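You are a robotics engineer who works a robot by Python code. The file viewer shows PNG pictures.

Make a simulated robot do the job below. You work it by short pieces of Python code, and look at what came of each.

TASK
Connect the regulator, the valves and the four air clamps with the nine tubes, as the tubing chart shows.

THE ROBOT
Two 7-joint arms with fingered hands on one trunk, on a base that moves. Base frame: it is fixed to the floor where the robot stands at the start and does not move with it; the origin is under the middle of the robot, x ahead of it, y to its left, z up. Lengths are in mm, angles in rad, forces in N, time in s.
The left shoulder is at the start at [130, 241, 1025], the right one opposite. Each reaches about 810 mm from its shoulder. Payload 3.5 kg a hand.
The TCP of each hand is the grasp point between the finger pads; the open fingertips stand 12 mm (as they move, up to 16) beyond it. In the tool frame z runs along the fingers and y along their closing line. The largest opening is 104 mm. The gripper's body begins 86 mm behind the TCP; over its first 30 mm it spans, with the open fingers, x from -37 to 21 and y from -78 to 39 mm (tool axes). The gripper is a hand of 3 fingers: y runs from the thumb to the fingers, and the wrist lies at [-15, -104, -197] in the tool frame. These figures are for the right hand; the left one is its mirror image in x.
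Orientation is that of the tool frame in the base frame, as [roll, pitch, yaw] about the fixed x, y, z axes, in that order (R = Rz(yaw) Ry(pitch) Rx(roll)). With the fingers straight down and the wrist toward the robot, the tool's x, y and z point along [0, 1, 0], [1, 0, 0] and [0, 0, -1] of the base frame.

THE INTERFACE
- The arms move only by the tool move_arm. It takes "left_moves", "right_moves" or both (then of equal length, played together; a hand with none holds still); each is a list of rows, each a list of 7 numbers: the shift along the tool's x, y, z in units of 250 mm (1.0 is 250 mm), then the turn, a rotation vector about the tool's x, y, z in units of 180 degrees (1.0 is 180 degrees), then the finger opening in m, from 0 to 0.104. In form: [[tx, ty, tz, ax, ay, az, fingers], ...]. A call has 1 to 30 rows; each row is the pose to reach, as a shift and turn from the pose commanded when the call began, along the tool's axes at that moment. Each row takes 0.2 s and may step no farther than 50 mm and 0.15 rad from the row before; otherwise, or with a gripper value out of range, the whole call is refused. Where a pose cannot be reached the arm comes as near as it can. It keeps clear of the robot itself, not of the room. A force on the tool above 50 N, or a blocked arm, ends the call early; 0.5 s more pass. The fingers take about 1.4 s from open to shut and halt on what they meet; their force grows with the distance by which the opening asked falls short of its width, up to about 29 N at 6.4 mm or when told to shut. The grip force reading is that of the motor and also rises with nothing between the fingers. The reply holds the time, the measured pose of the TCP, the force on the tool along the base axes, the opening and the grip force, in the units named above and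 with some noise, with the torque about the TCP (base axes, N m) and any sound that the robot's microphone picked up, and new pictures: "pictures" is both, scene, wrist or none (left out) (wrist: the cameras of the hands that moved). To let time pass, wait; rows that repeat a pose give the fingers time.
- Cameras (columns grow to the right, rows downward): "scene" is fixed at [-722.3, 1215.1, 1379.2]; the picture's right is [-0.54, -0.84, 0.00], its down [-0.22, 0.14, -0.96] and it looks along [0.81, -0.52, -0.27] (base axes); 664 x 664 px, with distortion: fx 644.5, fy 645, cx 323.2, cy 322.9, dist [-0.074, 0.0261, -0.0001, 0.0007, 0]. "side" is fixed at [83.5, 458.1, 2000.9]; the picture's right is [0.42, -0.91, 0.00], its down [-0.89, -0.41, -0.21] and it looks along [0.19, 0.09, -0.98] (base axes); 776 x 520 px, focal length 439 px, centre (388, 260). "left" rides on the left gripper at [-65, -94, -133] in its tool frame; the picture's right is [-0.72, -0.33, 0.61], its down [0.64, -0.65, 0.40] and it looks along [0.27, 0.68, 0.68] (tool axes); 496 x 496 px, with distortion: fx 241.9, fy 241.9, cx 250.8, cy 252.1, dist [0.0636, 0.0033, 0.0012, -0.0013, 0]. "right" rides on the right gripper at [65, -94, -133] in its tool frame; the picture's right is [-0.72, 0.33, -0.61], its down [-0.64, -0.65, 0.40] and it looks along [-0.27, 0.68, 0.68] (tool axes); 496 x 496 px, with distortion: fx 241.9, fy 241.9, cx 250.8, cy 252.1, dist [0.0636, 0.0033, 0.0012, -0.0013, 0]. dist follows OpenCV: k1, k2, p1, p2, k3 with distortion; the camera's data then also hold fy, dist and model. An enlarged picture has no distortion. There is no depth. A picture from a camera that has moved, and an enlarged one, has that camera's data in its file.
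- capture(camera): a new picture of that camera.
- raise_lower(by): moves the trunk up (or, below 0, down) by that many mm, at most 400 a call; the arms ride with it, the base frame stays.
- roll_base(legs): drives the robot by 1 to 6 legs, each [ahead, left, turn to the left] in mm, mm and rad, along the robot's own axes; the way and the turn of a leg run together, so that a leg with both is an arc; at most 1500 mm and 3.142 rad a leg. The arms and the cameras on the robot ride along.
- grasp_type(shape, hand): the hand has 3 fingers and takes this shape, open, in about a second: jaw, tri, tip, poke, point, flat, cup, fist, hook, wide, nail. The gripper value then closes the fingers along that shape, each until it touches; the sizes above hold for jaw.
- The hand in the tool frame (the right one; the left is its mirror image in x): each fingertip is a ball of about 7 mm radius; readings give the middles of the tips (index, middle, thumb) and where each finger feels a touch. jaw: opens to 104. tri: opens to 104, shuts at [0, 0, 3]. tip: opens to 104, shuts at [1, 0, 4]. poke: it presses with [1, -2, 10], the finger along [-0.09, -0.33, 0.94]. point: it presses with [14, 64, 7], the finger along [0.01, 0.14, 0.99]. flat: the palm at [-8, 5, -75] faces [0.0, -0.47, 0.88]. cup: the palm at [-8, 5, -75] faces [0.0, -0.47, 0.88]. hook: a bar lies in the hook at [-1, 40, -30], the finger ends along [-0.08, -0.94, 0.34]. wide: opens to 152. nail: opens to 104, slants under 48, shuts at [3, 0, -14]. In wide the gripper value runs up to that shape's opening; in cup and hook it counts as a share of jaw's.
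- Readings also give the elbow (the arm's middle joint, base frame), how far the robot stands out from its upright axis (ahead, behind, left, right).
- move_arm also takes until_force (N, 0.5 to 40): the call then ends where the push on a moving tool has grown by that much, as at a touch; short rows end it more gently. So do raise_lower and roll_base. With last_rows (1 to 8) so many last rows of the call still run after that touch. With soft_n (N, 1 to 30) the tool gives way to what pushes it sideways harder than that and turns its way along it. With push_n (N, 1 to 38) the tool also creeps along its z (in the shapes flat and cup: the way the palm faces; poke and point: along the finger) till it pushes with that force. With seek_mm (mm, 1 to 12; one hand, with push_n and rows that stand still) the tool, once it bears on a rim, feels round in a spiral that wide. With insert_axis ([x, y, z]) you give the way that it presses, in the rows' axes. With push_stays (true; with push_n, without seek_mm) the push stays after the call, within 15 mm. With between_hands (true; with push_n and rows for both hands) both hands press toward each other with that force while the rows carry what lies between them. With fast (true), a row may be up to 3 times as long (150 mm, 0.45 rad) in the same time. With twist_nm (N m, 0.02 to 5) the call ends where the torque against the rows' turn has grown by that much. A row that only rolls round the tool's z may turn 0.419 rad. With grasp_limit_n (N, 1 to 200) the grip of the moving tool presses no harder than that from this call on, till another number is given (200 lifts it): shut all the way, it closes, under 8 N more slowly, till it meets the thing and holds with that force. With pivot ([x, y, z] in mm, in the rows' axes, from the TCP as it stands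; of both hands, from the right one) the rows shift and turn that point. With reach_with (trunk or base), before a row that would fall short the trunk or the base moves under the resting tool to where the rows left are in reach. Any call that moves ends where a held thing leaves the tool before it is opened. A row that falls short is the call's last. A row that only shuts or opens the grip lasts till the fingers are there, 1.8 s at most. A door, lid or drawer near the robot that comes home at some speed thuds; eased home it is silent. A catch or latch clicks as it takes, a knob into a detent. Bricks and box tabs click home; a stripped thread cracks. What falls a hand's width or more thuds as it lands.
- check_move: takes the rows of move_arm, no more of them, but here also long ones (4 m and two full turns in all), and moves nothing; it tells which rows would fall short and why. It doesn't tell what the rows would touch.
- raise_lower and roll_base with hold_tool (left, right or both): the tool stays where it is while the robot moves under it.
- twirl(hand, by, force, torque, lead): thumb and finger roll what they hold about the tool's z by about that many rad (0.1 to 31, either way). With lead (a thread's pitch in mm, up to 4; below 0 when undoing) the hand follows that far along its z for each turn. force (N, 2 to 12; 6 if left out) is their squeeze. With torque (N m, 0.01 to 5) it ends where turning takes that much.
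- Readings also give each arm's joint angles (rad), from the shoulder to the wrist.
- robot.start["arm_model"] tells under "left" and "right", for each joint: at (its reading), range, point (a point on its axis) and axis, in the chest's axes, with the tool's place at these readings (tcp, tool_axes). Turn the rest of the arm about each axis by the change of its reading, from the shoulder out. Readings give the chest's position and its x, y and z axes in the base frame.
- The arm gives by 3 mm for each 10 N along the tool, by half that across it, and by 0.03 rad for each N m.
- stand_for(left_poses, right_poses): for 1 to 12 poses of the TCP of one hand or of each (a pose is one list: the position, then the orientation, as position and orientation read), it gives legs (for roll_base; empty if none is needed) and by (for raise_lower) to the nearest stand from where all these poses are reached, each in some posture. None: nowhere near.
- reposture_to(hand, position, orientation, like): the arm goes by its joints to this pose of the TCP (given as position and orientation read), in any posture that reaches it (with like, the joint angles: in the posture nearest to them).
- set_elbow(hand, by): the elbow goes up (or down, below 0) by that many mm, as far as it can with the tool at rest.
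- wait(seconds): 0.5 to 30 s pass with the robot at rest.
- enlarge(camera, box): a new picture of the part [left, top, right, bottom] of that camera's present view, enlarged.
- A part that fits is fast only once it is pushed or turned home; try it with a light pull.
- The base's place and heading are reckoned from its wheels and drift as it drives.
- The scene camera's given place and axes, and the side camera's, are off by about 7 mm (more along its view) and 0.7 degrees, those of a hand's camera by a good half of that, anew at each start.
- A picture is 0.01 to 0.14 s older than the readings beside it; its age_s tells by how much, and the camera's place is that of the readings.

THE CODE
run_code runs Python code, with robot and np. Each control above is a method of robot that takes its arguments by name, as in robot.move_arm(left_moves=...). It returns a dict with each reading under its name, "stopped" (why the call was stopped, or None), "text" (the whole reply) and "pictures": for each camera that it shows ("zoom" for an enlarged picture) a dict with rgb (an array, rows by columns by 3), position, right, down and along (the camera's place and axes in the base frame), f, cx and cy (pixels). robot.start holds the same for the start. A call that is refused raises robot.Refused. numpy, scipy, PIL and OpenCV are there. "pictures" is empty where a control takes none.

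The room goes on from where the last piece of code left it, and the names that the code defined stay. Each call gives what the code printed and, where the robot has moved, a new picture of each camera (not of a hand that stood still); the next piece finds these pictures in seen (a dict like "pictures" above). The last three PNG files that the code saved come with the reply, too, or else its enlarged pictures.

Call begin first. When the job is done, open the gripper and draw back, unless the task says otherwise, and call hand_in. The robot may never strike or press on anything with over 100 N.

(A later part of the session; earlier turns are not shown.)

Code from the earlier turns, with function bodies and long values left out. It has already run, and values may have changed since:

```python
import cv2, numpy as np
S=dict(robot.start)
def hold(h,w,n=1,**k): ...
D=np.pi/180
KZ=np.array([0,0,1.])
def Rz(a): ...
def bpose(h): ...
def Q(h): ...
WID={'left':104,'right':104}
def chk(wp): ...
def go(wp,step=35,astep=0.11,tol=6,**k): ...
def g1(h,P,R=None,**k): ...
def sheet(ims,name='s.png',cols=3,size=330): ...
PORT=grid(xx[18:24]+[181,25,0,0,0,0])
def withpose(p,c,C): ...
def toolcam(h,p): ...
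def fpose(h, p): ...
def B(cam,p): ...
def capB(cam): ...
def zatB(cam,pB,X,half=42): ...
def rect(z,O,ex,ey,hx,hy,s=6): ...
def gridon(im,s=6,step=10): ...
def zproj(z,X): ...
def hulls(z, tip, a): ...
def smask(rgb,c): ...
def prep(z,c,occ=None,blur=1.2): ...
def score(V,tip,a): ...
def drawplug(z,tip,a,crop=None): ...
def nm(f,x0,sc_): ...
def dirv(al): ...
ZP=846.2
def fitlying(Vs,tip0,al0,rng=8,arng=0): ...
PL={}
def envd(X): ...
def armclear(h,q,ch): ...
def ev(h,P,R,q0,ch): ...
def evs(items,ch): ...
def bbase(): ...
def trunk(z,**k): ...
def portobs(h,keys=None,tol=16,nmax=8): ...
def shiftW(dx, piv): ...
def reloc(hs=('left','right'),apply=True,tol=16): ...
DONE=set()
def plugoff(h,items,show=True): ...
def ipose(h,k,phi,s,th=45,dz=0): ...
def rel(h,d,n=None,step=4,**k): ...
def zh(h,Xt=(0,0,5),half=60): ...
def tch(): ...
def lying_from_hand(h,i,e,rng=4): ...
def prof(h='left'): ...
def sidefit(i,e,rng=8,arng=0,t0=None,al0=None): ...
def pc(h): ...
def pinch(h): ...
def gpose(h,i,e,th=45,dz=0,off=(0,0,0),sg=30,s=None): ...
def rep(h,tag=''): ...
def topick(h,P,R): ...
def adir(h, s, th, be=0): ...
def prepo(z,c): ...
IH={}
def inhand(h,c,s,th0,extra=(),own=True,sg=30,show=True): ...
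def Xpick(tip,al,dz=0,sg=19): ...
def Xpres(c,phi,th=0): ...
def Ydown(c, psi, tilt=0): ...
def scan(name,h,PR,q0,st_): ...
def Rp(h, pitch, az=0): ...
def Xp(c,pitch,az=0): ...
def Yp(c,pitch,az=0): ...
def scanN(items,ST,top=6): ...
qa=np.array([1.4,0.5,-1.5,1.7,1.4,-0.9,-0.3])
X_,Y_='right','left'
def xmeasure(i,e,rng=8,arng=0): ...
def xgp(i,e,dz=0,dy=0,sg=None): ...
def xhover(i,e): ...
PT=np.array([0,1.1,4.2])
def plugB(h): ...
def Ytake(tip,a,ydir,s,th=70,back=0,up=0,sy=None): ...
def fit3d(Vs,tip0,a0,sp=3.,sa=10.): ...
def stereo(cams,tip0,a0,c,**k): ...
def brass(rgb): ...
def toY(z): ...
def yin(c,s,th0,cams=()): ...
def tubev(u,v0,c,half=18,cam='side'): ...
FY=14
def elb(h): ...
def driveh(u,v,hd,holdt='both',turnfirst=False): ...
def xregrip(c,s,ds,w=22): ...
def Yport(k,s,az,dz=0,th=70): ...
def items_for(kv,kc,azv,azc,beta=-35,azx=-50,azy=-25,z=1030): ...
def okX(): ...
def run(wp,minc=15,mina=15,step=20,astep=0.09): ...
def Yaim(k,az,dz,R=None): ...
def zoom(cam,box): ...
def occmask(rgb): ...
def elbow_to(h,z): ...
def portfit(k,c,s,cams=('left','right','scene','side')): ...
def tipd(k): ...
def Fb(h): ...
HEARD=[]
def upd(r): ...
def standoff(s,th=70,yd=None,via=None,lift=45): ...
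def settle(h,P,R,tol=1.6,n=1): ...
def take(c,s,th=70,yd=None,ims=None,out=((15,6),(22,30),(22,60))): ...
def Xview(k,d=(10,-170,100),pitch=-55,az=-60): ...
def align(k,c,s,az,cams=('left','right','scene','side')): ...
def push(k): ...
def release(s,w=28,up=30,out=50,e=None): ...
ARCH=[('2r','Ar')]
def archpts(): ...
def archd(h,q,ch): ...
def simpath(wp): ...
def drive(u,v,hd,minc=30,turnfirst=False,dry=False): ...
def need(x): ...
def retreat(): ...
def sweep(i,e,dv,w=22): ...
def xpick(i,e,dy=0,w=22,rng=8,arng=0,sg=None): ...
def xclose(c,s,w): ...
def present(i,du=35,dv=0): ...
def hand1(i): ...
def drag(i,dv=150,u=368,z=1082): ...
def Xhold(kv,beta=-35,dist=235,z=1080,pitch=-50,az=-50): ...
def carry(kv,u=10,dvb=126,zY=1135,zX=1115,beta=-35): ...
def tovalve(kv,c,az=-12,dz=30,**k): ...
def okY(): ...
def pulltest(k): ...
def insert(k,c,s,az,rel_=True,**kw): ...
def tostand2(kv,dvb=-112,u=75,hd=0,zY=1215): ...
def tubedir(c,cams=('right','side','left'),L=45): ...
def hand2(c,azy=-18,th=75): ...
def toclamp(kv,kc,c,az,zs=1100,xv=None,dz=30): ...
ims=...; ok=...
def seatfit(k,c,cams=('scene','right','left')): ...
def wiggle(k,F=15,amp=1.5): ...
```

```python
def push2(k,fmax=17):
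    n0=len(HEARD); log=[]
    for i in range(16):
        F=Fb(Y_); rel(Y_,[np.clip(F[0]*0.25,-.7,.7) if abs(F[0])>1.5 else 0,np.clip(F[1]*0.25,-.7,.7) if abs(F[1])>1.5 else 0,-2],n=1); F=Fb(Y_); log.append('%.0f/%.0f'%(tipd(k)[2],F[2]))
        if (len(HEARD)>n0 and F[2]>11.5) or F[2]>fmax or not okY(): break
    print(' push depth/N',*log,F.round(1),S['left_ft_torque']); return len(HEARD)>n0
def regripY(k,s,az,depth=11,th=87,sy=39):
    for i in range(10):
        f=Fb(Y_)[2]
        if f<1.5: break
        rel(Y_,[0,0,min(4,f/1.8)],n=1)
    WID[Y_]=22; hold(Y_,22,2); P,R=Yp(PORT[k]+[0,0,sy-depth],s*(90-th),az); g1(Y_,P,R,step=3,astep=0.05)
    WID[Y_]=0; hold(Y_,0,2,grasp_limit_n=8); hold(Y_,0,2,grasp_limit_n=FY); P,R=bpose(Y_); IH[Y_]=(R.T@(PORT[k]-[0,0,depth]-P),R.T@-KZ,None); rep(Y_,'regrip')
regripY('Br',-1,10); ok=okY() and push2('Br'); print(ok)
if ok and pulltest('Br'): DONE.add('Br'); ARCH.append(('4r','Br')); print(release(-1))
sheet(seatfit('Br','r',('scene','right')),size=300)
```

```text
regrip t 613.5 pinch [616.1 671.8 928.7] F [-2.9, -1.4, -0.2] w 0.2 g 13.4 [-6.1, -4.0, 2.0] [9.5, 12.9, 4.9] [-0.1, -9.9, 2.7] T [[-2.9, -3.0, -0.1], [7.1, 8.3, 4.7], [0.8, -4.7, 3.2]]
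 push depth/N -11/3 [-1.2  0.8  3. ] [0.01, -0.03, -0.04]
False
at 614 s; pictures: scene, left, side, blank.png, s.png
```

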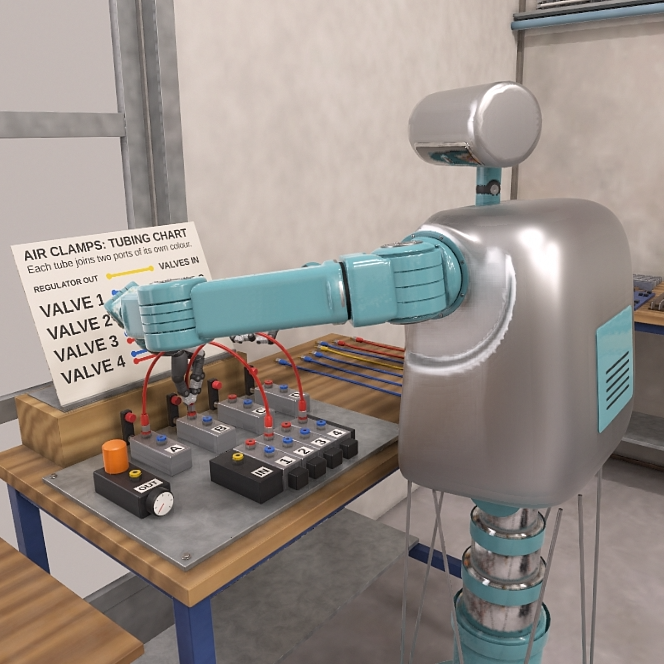

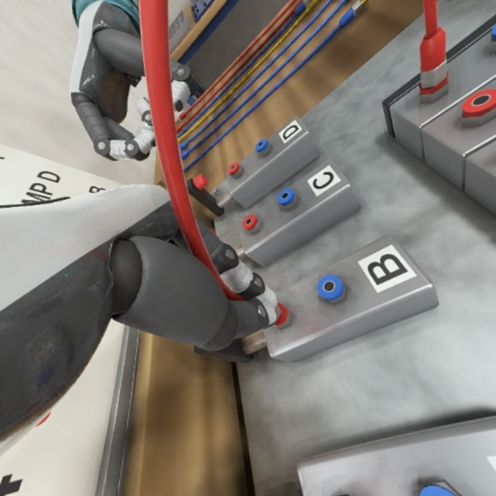

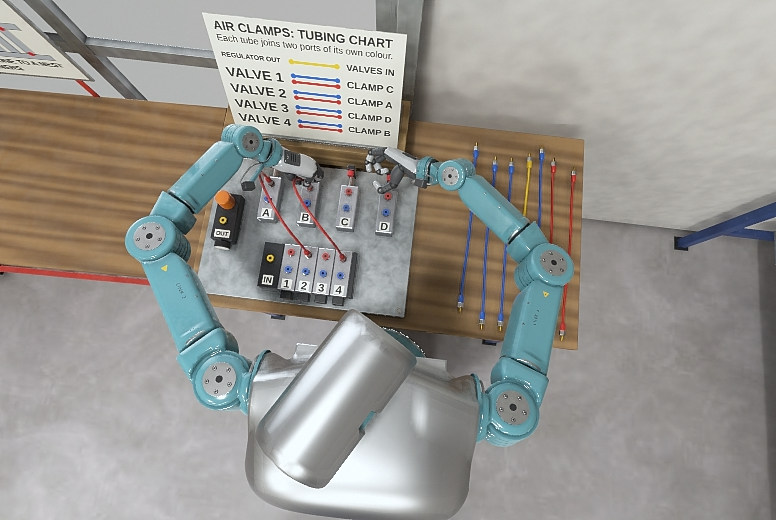

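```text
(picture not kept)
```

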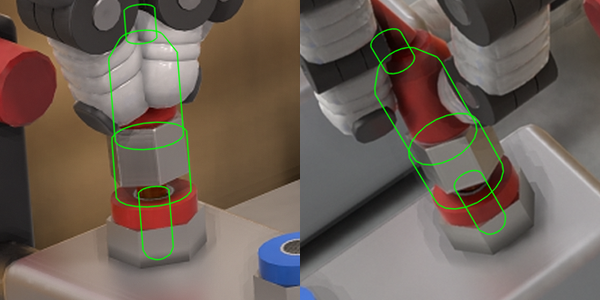

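```python
def reclose(k,d,depth=11,up=2):
    rel(Y_,[0,0,up],n=1); WID[Y_]=22; hold(Y_,22,2); P,R=bpose(Y_); rel(Y_,R@np.array(d,float),n=2)
    WID[Y_]=0; hold(Y_,0,2,grasp_limit_n=8); hold(Y_,0,2,grasp_limit_n=FY); P,R=bpose(Y_); IH[Y_]=(R.T@(PORT[k]-[0,0,depth]-P),R.T@-KZ,None); rep(Y_,'regrip')
def goodV():
    f=S[Y_+'_fingertips']; return okY() and abs(f[0][1]-f[1][1])<6.5
reclose('Br',[4,1.5,0]); ok=goodV() and push2('Br'); print(ok)
if ok and pulltest('Br'): DONE.add('Br'); ARCH.append(('4r','Br')); print(release(-1))
sheet(seatfit('Br','r',('scene','right')),size=300)
```

```text
regrip t 618.9 pinch [620.6 671.6 928.8] F [-0.4, 0.8, 2.5] w 1.7 g 9.9 [-9.9, 6.6, 5.0] [8.5, 8.1, 4.3] [-0.3, -10.8, 2.8] T [[-6.1, 5.0, 5.6], [5.0, 5.3, 6.8], [-0.2, -6.2, 2.8]]
  HEARD snap
 push depth/N -11/4 -13/6 -13/7 -14/12 -14/15 -17/12 [ 0.2  0.3 11.7] [0.01, -0.03, 0.0]
True
 pull -3.9 N, tip depth -13.3
True
at 634 s; pictures: scene, left, side, blank.png, s.png
```

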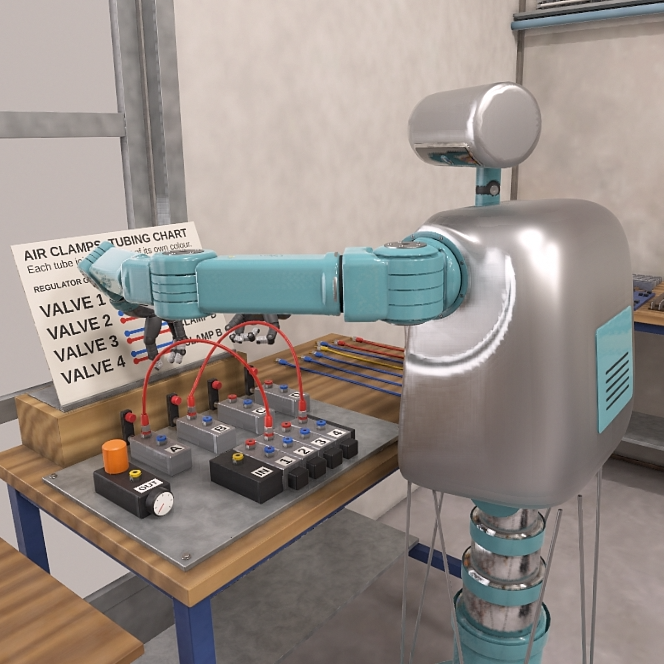

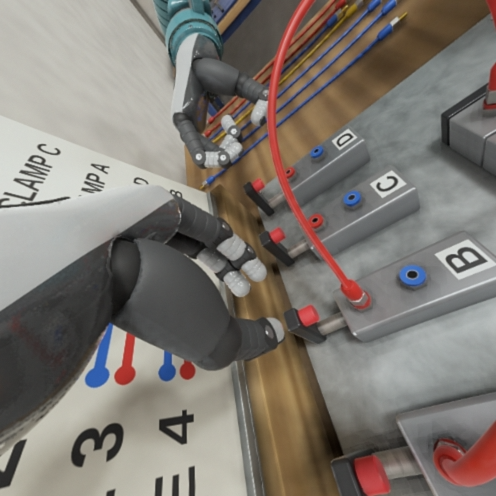

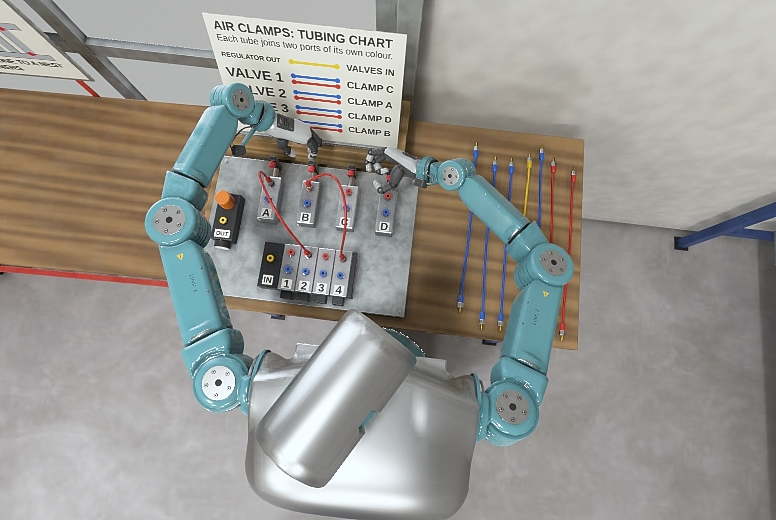

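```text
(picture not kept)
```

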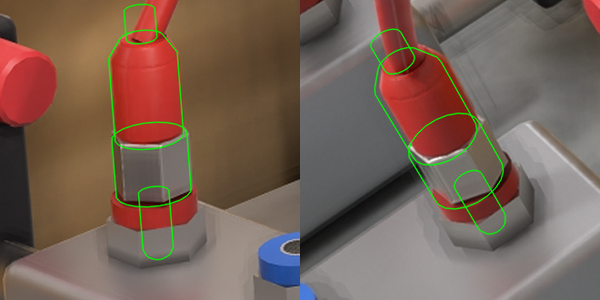

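```python
SY=38.
def totube(i):
    v0=PL[i,'n'][0][1]; need(drive(0,v0+110,-20)); 
    x=reloc()
def retreat():
    c=pinch(Y_); need(run({Y_:[Yp([c[0],c[1],1160],-5,5)],X_:[Xp([max(pinch(X_)[0]-10,600),pinch(X_)[1]-30,1150],-35,-45)]},step=30))
    need(run({Y_:[Yp([540,bbase()[1]+170,1180],-5,-10)],X_:[Xp([480,bbase()[1]-230,1140],0,0)]},step=35)); elbow_to(Y_,1230)
retreat(); totube(8)
ok,ims=xpick(8,'n',dy=-2,sg=19,rng=12)
if ok: ims+=present(8,du=45); print(plugB(X_))
sheet(ims,size=220)
```

```text
sim l m0.16 c79 ch100 e1 arch 120/73; r m0.77 c83 ch115 e0 arch 265/157; arms 133
NOT RUN left hand would fall short: row 3 (row 3: the arm is stretched; short by 7.0 mm and 0.0 rad; another posture of the arm reaches the last pose; with reach_with the robot looks for a place from which the rows are in reach)
Traceback (most recent call last):
  File "code86", line 9, in <module>
    retreat(); totube(8)
    ~~~~~~~^^
  File "code86", line 7, in retreat
    c=pinch(Y_); need(run({Y_:[Yp([c[0],c[1],1160],-5,5)],X_:[Xp([max(pinch(X_)[0]-10,600),pinch(X_)[1]-30,1150],-35,-45)]},step=30))
                 ~~~~^^^^^^^^^^^^^^^^^^^^^^^^^^^^^^^^^^^^^^^^^^^^^^^^^^^^^^^^^^^^^^^^^^^^^^^^^^^^^^^^^^^^^^^^^^^^^^^^^^^^^^^^^^^^^^^^
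  File "code71", line 34, in need
    if not x: raise RuntimeError('step failed')
              ^^^^^^^^^^^^^^^^^^^^^^^^^^^^^^^^^
RuntimeError: step failed
at 634 s; pictures: scene, side
```

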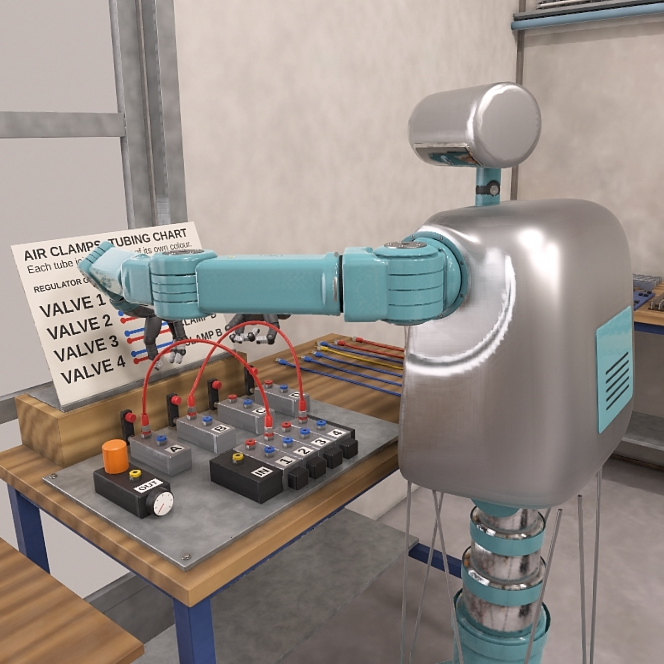

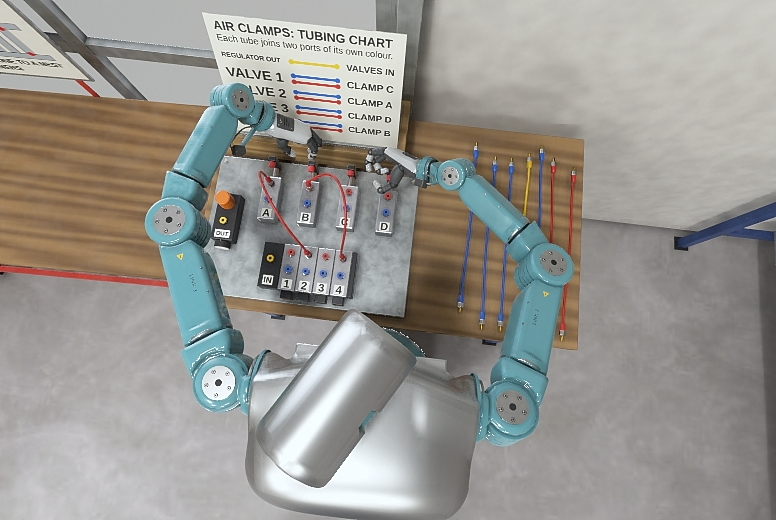

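```python
def retreat():
    c=pinch(Y_); need(run({Y_:[Yp([c[0],c[1],1060],2,10),Yp([c[0]-12,c[1],1150],14,10)],X_:[Xp([max(pinch(X_)[0]-10,600),pinch(X_)[1]-30,1150],-35,-45)]},step=30))
    need(run({Y_:[Yp([540,bbase()[1]+170,1180],-5,-10)],X_:[Xp([480,bbase()[1]-230,1140],0,0)]},step=35)); elbow_to(Y_,1230)
retreat(); totube(8)
ok,ims=xpick(8,'n',dy=-2,sg=19,rng=12)
if ok: ims+=present(8,du=45); print(plugB(X_))
sheet(ims,size=220)
```

```text
sim l m0.67 c80 ch149 e0 arch 124/70; r m0.77 c83 ch115 e0 arch 265/157; arms 132
  sim l m0.38 c159 ch154 e0 arch 214/126; r m0.54 c154 ch125 e0 arch 343/195; arms 159
 elbow left [ 369.  865. 1289.]
 drive c256 a126 base [ -5.4  65.9 -19.9] None
reloc {'left': 0, 'right': 7} [ 4.6   1.5  -0.05] yaw mrad -2.7 res med 0.22 max 0.93
  sim r m0.49 c53 ch115 e0 arch 655/546; arms 186
 plug [300.8 -37.3 846.2] 178.4 score 420 moved [ 1.3 -4.1]
 touch [319.5 -38.5 848.1] [[5.6, 13.9, -6.8], None, None]
 shut at z 847.6 gap 20.8 [[1.9, 5.5, -13.0], None, [3.6, -7.9, -13.8]]
 inhand right s 20.1 out 2.0 y 0.2 th 0.8 be 0.0 score [215]
 inhand right s 19.9 out 2.2 y 0.1 th -3.2 be 0.5 score [211]
(array([348.35, -37.24, 950.23]), array([-0.78,  0.03, -0.63]))
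at 656 s; pictures: scene, right, left, side, blank.png, s.png
```

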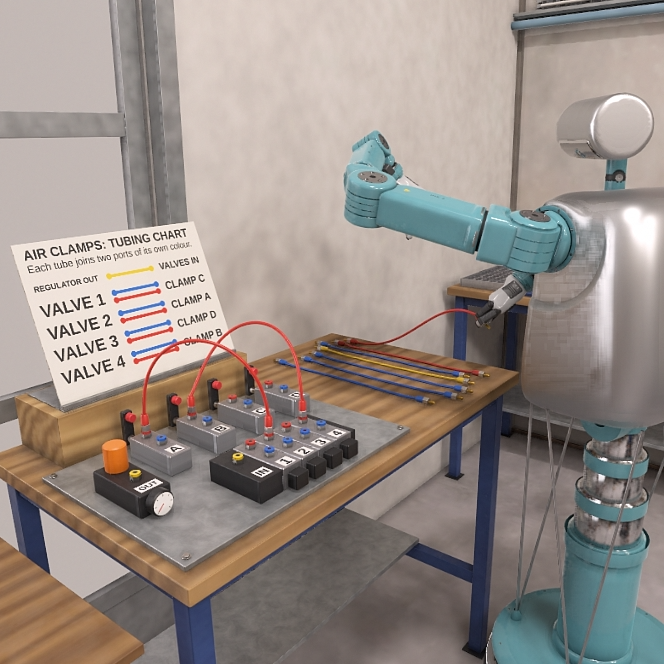

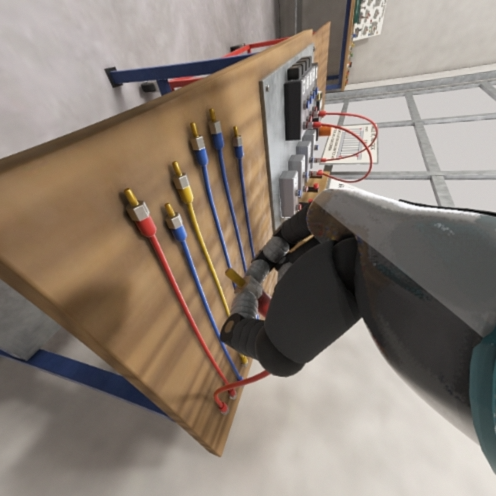

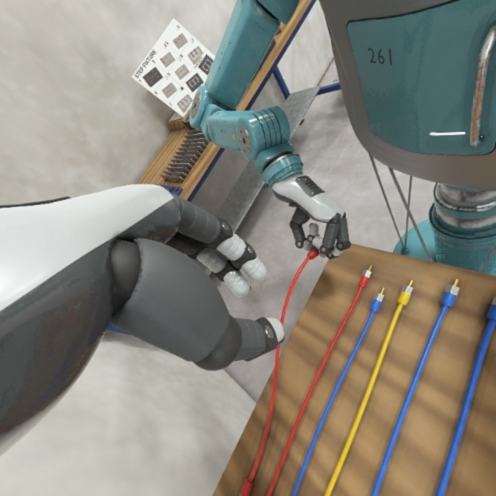

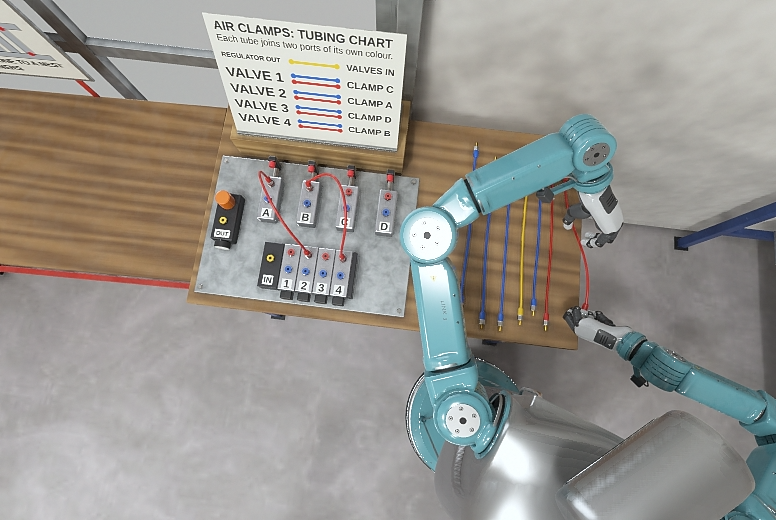

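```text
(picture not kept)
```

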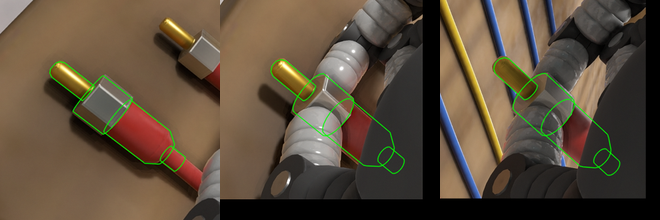

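```python
def setSY():
    global SY; SY=float(np.clip(IH[X_][2][0]+19.7,38,40))
def drag(i,dv=150,u=368,z=1082,t0=None):
    v0=pinch(Y_)[1]; PX,RX=bpose(X_)
    need(run({X_:[(PX+[0,-90,20],RX),Xp([470,v0-190+min(dv,0),1000],10)]},step=30,mina=5))
    PY,RY=bpose(Y_); az=np.arctan2(RY[0,1],-RY[1,1])/D; R2=Rz((-np.clip(dv*0.14,-20,22)-az)*D)@RY
    need(run({Y_:[([u+15,v0+dv*0.3,1050],RY),([u,v0+dv,z],R2)]},step=15)); need(okY())
    vf=PL[i,'f'][0][1]
    return sidefit(i,'f',32,15,t0 or [u+315,vf+dv*0.12,ZP],-dv*0.15)
setSY(); ok,ims=hand1(8)
if ok: ims.append(drag(8,dv=-15,u=345,z=1095))
print(ok); sheet(ims,cols=5,size=200)
```

```text
sim l m0.49 c214 ch143 e0 arch 237/464; arms 86
 stereo shift [-0.9 -1.4  0.4] turn 3.9 a [-0.81 -0.01 -0.58] score [197, 297]
 approach None [1.1 1.  0.5] None
shut t 664.2 pinch [377.6 -40.2 974.1] F [-0.6, -0.2, 0.0] w 6.2 g 11.1 [-8.9, 7.4, 4.0] [9.1, 9.1, 4.2] [-0.3, -11.4, 2.2] T [[-4.9, 4.1, 5.3], [5.8, 4.8, 3.6], [0.2, -5.5, 3.2]]
off t 667.9 pinch [377.7 -40.1 973.9] F [-0.3, 0.3, 0.6] w 5.6 g 13.9 [-9.2, 6.4, 4.0] [9.0, 8.4, 4.1] [0.9, -10.9, 2.1] T [[-4.9, 4.3, 4.2], [6.0, 5.7, 1.8], [0.4, -5.9, 3.5]]
  sim r m0.02 c155 ch60 e4 arch 730/593; arms 51
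  sim l m0.61 c180 ch148 e0 arch 227/500; arms 127
side 8 f [671.22 -33.15 846.2 ] 2.5 -266
True
at 673 s; pictures: scene, right, left, side, blank.png, s.png
```

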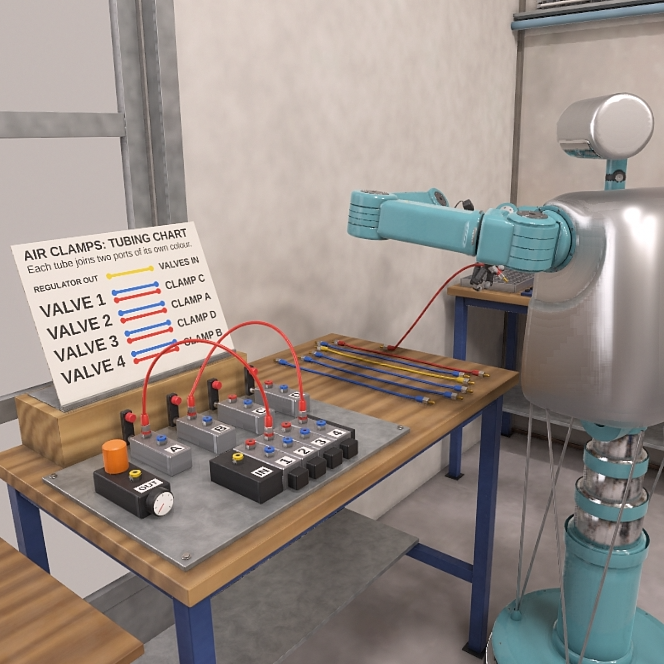

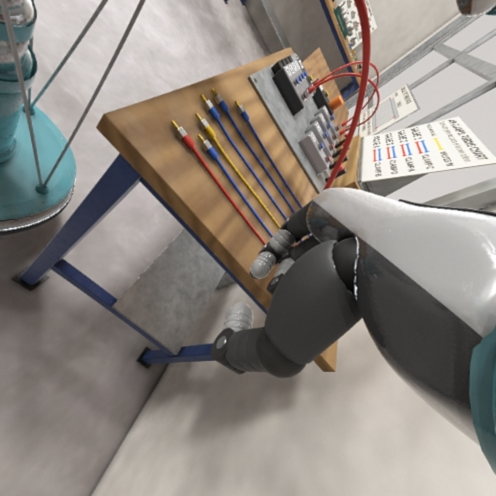

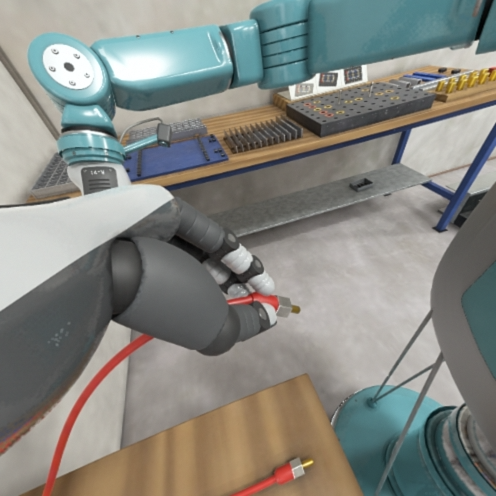

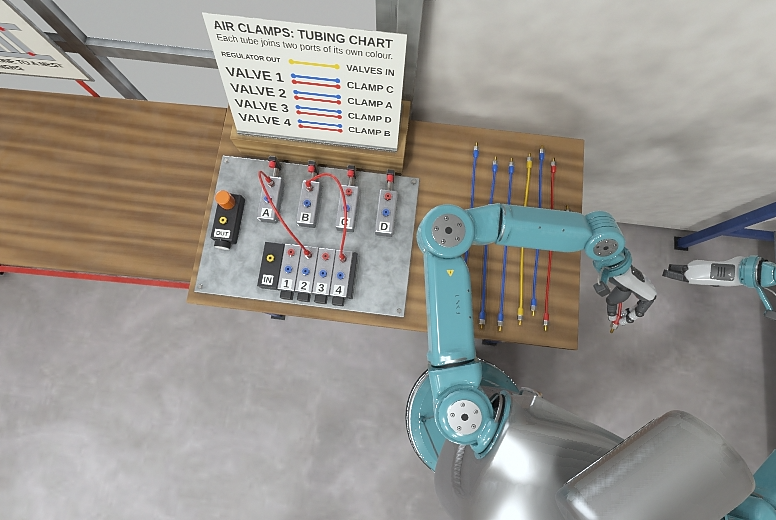

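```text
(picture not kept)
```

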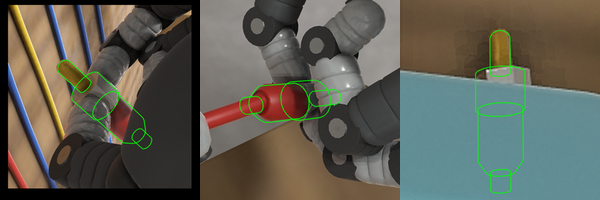

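```python
PL[8,'f']=(np.array([671,-33,ZP]),-2.)
def farstance(i,us=(30,50)):
    v0=PL[i,'f'][0][1]; items=[('right',xgp(i,'f'),qa),('right',xhover(i,'f'),qa),('right',bpose(X_),Q(X_)),('left',bpose(Y_),Q(Y_))]
    o=scanN(items,[(u,v0+dv,hd,S['chest position'][2]) for u in us for dv in(20,70,120) for hd in(-3,5,12)],1); return o[0][1]
u,v,hd,z=farstance(8); need(driveh(u,v,hd)); reloc()
ok,ims=xpick(8,'f',sg=20,dy=-1,rng=12); print(ok); sheet(ims,size=220)
```

```text
38 (50, np.float64(87.0), 5, 1218.6) [m0.75 c104 d119] [m0.38 c138 d101] [m0.58 c337 d224] [m0.38 c274 d67]
    [ 1.22  0.42 -1.21  0.79  1.8  -1.14 -1.32] [ 1.36  0.26 -1.17  0.42  1.81 -1.28 -1.47] [ 1.39  1.58 -1.37  1.94  2.11 -1.09 -1.36] [ 1.6  -0.02 -1.36  1.53  2.07 -1.13  0.03]
base [52.  86.3  6. ] None
reloc: few ports 0
  sim r m0.19 c53 ch93 e0 arch 661/597; arms 7
NOT RUN every row is in reach
Traceback (most recent call last):
  File "code89", line 7, in <module>
    ok,ims=xpick(8,'f',sg=20,dy=-1,rng=12); print(ok); sheet(ims,size=220)
           ~~~~~^^^^^^^^^^^^^^^^^^^^^^^^^^
  File "code72", line 10, in xpick
    WID[X_]=w; P,R=xhover(i,e); need(run({X_:[(P+[0,0,25],R),(P,R)]},minc=5,step=30))
                                ~~~~^^^^^^^^^^^^^^^^^^^^^^^^^^^^^^^^^^^^^^^^^^^^^^^^^
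  File "code71", line 34, in need
    if not x: raise RuntimeError('step failed')
              ^^^^^^^^^^^^^^^^^^^^^^^^^^^^^^^^^
RuntimeError: step failed
at 679 s; pictures: scene, right, left, side, blank.png
```

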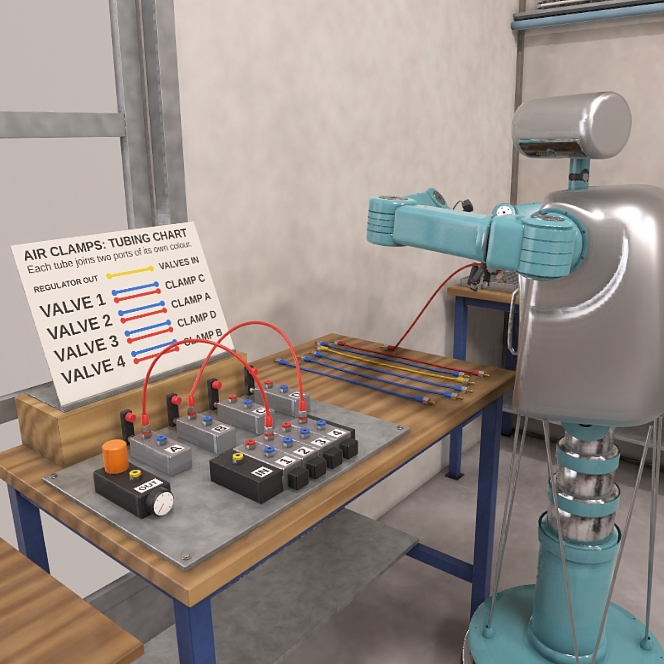

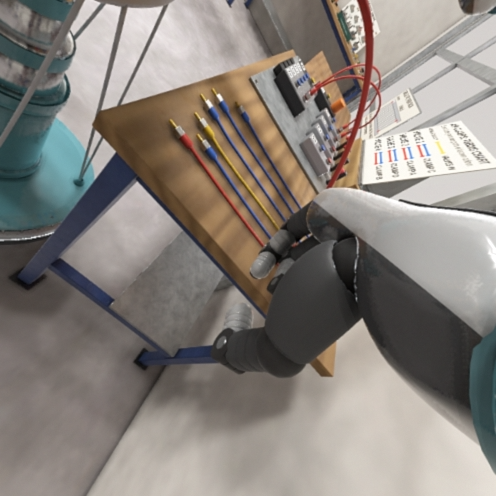

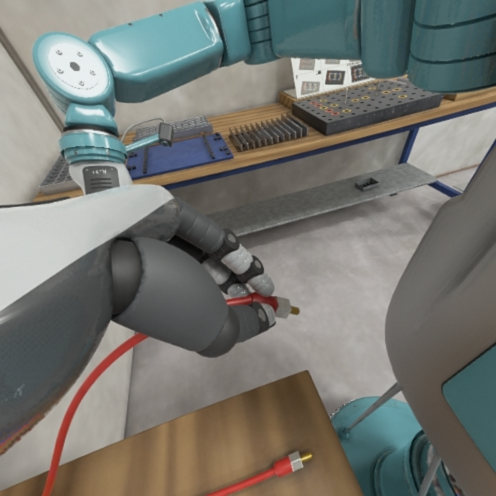

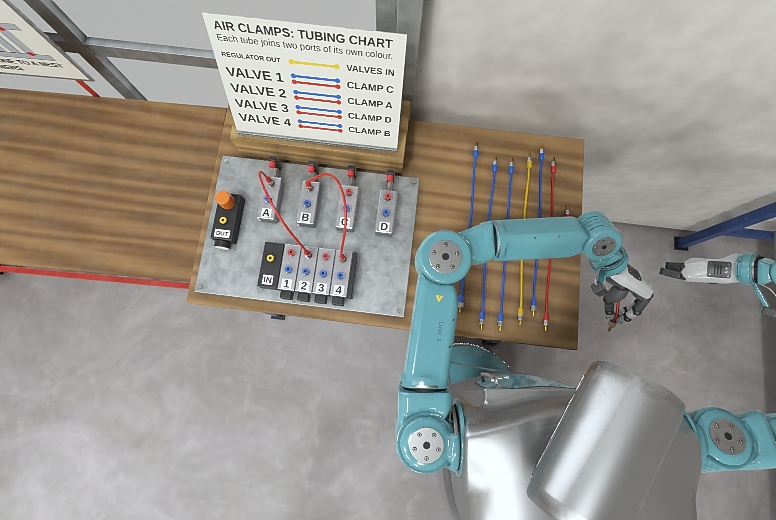

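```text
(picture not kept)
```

```python
PY,RY=bpose(Y_); g1(Y_,PY+[8,68,-3],Rz(-10*D)@RY,step=12); need(okY())
ok,ims=xpick(8,'f',sg=20,dy=-1,rng=12,arng=15); print(ok); sheet(ims,size=220)
```

```text
sim r m0.16 c53 ch91 e1 arch 658/596; arms 59
 plug [673.  -40.1 846.2] 6.9 score 400 moved [ 2.  -7.1]
 touch [652.8 -44.  848.2] [[5.6, 14.4, -7.1], None, None]
 shut at z 848.5 gap 21.8 [[3.6, 5.9, -14.2], None, [2.9, -8.2, -14.6]]
 inhand right s 18.9 out 1.5 y 0.5 th -6.8 be -0.3 score [337]
True
at 692 s; pictures: scene, right, left, side, blank.png, s.png
```

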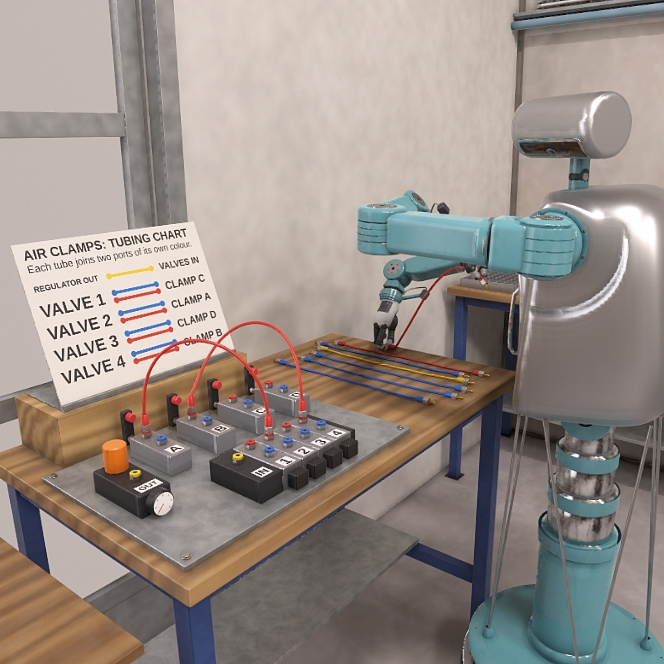

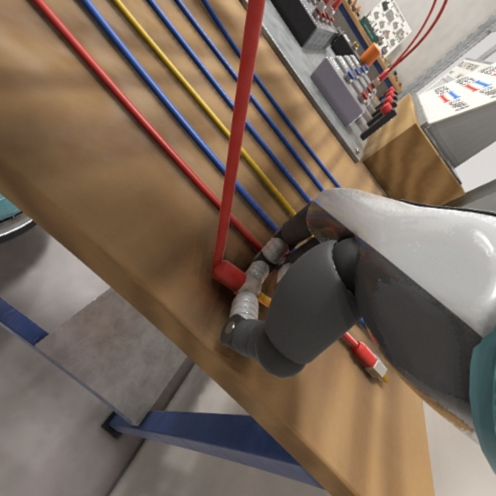

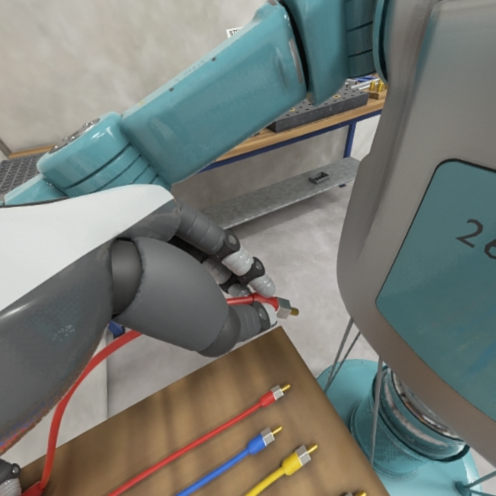

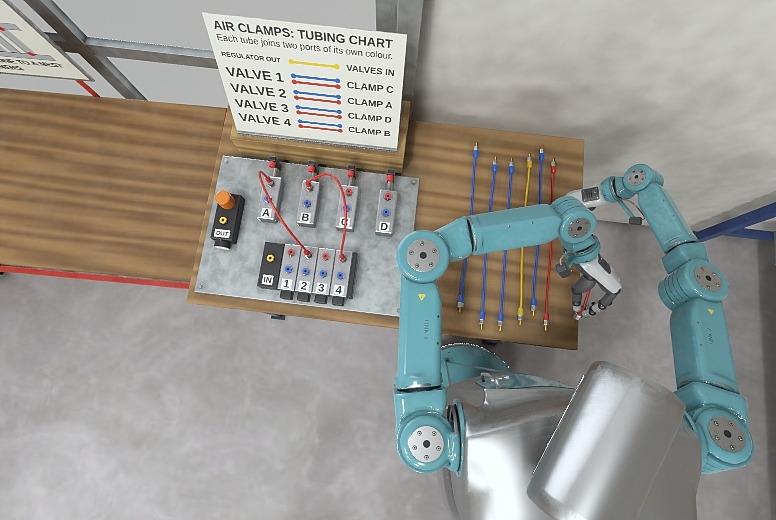

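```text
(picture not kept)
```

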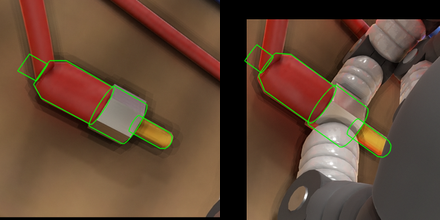

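```python
def run(wp,minc=15,mina=15,step=20,astep=0.09,**k):
    res,ad=simpath(wp); c=chk(wp)['text'].split('\n')[0]
    if not c.startswith('every') or min(r[1] for r in res.values())<minc or ad<mina: print('NOT RUN',c); return False
    return go(wp,step=step,astep=astep,**k)
def Xhold(kv,beta=-43,dist=275,z=1085,pitch=-45,az=-43):
    c=PORT[kv]+dist*dirv(beta); c[2]=z; return Xp(c,pitch,az)
def carry(kv,u=10,dvb=126,zY=1145,zX=1125,beta=-45):
    vb=bbase()[1]; c=pinch(X_); g1(X_,bpose(X_)[0]+[-8,4,40],step=10)
    cy=np.array([425,vb+dvb,zY]); cx=cy+285*dirv(beta); cx[2]=zX; y0=pinch(Y_)
    need(run({X_:[Xp([630,(c[1]+cx[1])/2,985],-22,-28),Xp(cx,-40,-45)],Y_:[Yp((y0+cy)/2,-18,-22),Yp(cy,8,-28)]})); need(okX() and okY())
    need(driveh(u,vb,20,turnfirst=True)); elbow_to(Y_,1240)
    if abs(PORT[kv][1]-dvb-bbase()[1])>12: need(drive(u,PORT[kv][1]-dvb,20))
    reloc(); need(okX() and okY())
def tovalve(kv,c,az=-12,dz=30,**k):
    ims=yin(c,1,74); P,R=Yaim(kv,az,dz); need(abs(IH[Y_][2][3]-75)<16)
    need(run({Y_:[(P+[0,0,1140-P[2]],R)],X_:[Xhold(kv,**dict(k,z=1125))]},step=20)); elbow_to(Y_,1240)
    need(run({Y_:[(P+[0,0,95],R)],X_:[Xhold(kv,**k)]},step=15,until_force=4)); elbow_to(Y_,1220)
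    need(run({Y_:[(P,R)]},step=10,until_force=4)); elbow_to(Y_,1190); rep(Y_)
    return portfit(kv,c,1)
carry('3r'); ims=tovalve('3r','r',az=-8); sheet(ims,cols=4,size=250)
```

```text
sim r m0.78 c72 ch130 e0 arch 692/577; l m0.50 c271 ch87 e0 arch 181/312; arms 143
base [11.9 87.7 19.4] None
 elbow left [ 251.  473. 1265.]
 drive c127 a118 base [  8.8 487.2  20. ] None
reloc {'left': 8, 'right': 8} [-4.54 -1.82  0.59] yaw mrad 9.0 res med 0.55 max 0.66
 inhand left s 38.3 out 1.0 y 0.1 th 78.0 be -2.0 score [152]
  sim l m0.54 c257 ch100 e0 arch 221/113; r m0.60 c114 ch179 e0 arch 370/226; arms 252
 elbow left [ 229.  896. 1259.]
  sim l m0.75 c187 ch112 e0 arch 155/57; r m0.55 c99 ch180 e0 arch 362/225; arms 248
 elbow left [ 222.  904. 1225.]
  sim l m0.77 c92 ch117 e0 arch 74/6; arms 250
 elbow left [ 220.  905. 1176.]
 t 713.4 pinch [436.  599.6 967.8] F [-0.5, 0.3, 0.0] w 5.3 g 14.4 [-9.0, 8.0, 4.6] [9.0, 8.4, 4.1] [-0.3, -11.4, 1.4] T [[-5.0, 5.0, 4.7], [5.5, 6.0, 3.0], [0.7, -6.2, 2.3]]
 portfit 3r tip-port [ 3.6  0.8 29.6] tilt [ 6.7 -0.4] s 36.4 [-2.5 -0.4] [('left', True), ('right', True), ('scene', True)] [135, 162, 243]
at 713 s; pictures: scene, right, left, side, blank.png, s.png
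```

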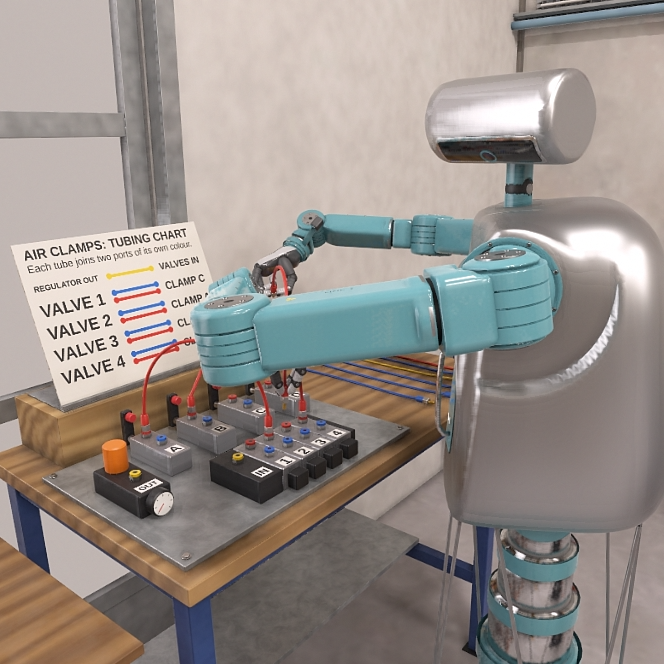

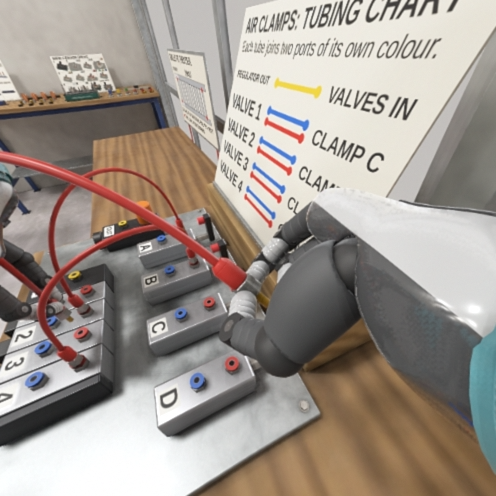

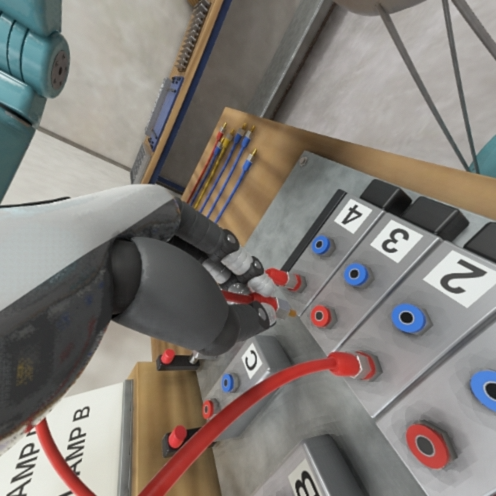

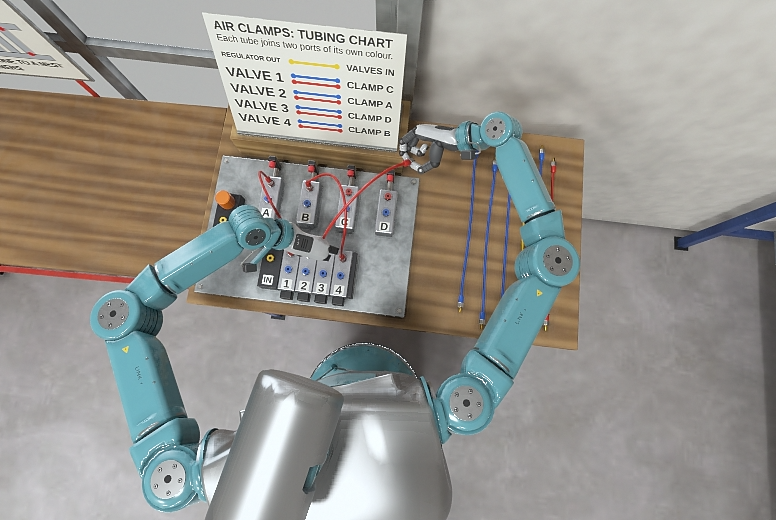

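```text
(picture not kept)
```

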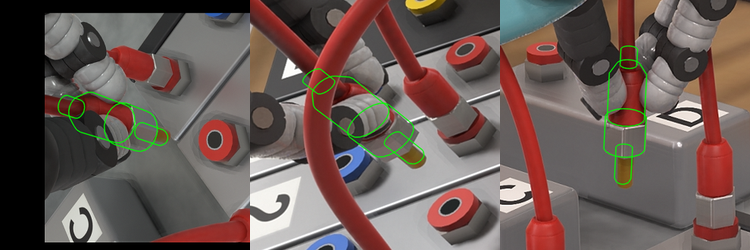

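```python
import inspect
def score(V,tip,a):
    z=V['z']; L=hulls(z,tip,a); al=np.vstack([h for _,h in L]); H,W=V['mp'].shape
    x0,y0=np.clip(np.floor(al.min(0))-1,0,[W-2,H-2]).astype(int); x1,y1=np.clip(np.ceil(al.max(0))+2,[x0+1,y0+1],[W,H]).astype(int)
    k=3; im=np.zeros(((y1-y0)*k,(x1-x0)*k,2),np.uint8)
    for n,h in L:
        cv2.fillConvexPoly(im,np.round(((h-[x0,y0]+0.5)*k-0.5)*16).astype(np.int32),{'pin':(255,0),'nut':(0,0)}.get(n,(0,255)),cv2.LINE_8,4)
    im=cv2.resize(im,(x1-x0,y1-y0),interpolation=cv2.INTER_AREA)/255.
    sc_=z['f']/((tip-20*a-z['position'])@z['along'])
    return (V.get('wp',2)*(im[...,0]*V['mp'][y0:y1,x0:x1]).sum()+(im[...,1]*V['ms'][y0:y1,x0:x1]).sum())/sc_**2
def prepo(z,c):
    V=prep(z,c); o=occmask(z['rgb']); V['wp']=4
    for k in('mp','ms'): V[k]=np.where(o&(V[k]<0),V[k]*0.15,V[k])
    return V
def push(k):
    d=tipd(k); rel(Y_,[-d[0],-d[1],4-d[2]],step=4)
    r=rel(Y_,[0,0,-10],step=1.5,until_force=4); d=tipd(k); print(' entry',r['stopped'] and 'touch',d.round(1),Fb(Y_).round(1))
    if d[2]>-2.2 or not okY(): print(' NOT IN'); return False
    return push2(k,17)
ok,ims=insert('3r','r',1,-8); print(ok); sheet(ims,cols=5,size=200)
```

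```text
portfit 3r tip-port [-2.5 -1.2 12.2] tilt [-5.4  1.5] s 38.5 [-0.5  0.1] [('left', True), ('right', True), ('scene', True)] [128, 65, 339]
 portfit 3r tip-port [ 4.1 -0.5 14.1] tilt [ 5.4 -1.5] s 39.3 [-0.2 -1.4] [('left', True), ('right', True), ('scene', True)] [116, 110, 308]
 portfit 3r tip-port [-4.2 -0.1 13.4] tilt [-4.1  0.2] s 37.8 [-0.5 -1.6] [('left', True), ('right', True), ('scene', True)] [135, 64, 323]
False
at 716 s; pictures: scene, left, side, blank.png, s.png
```

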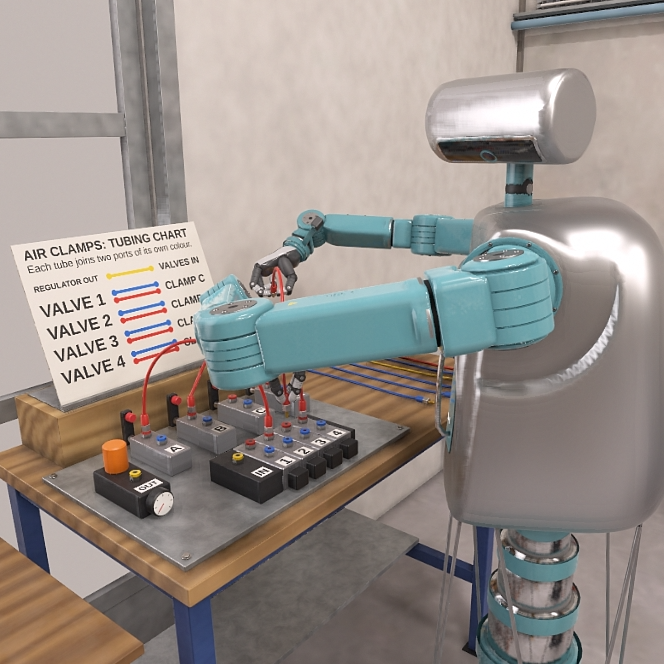

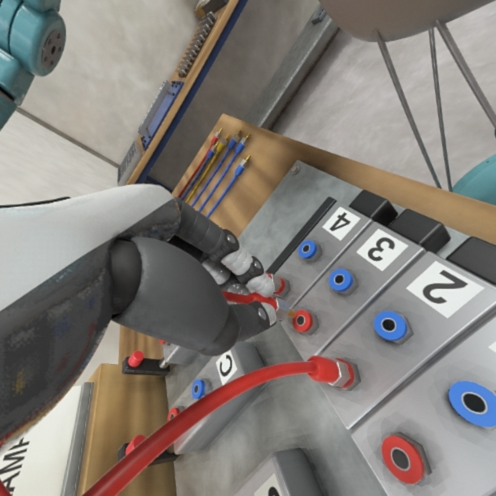

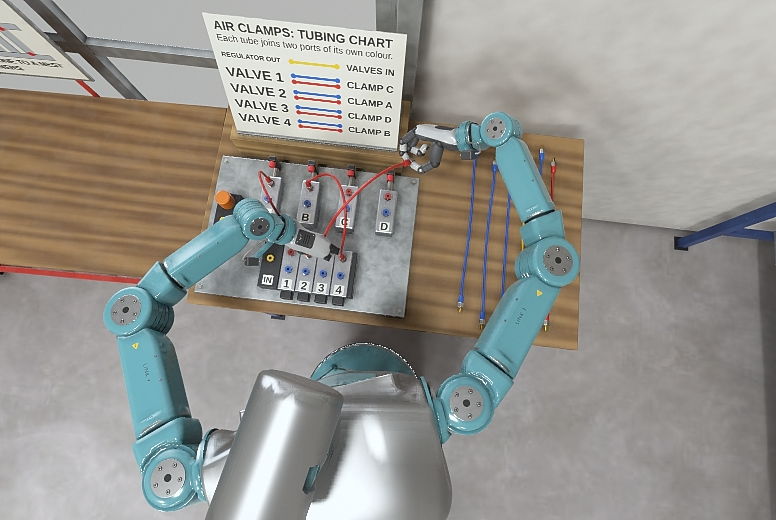

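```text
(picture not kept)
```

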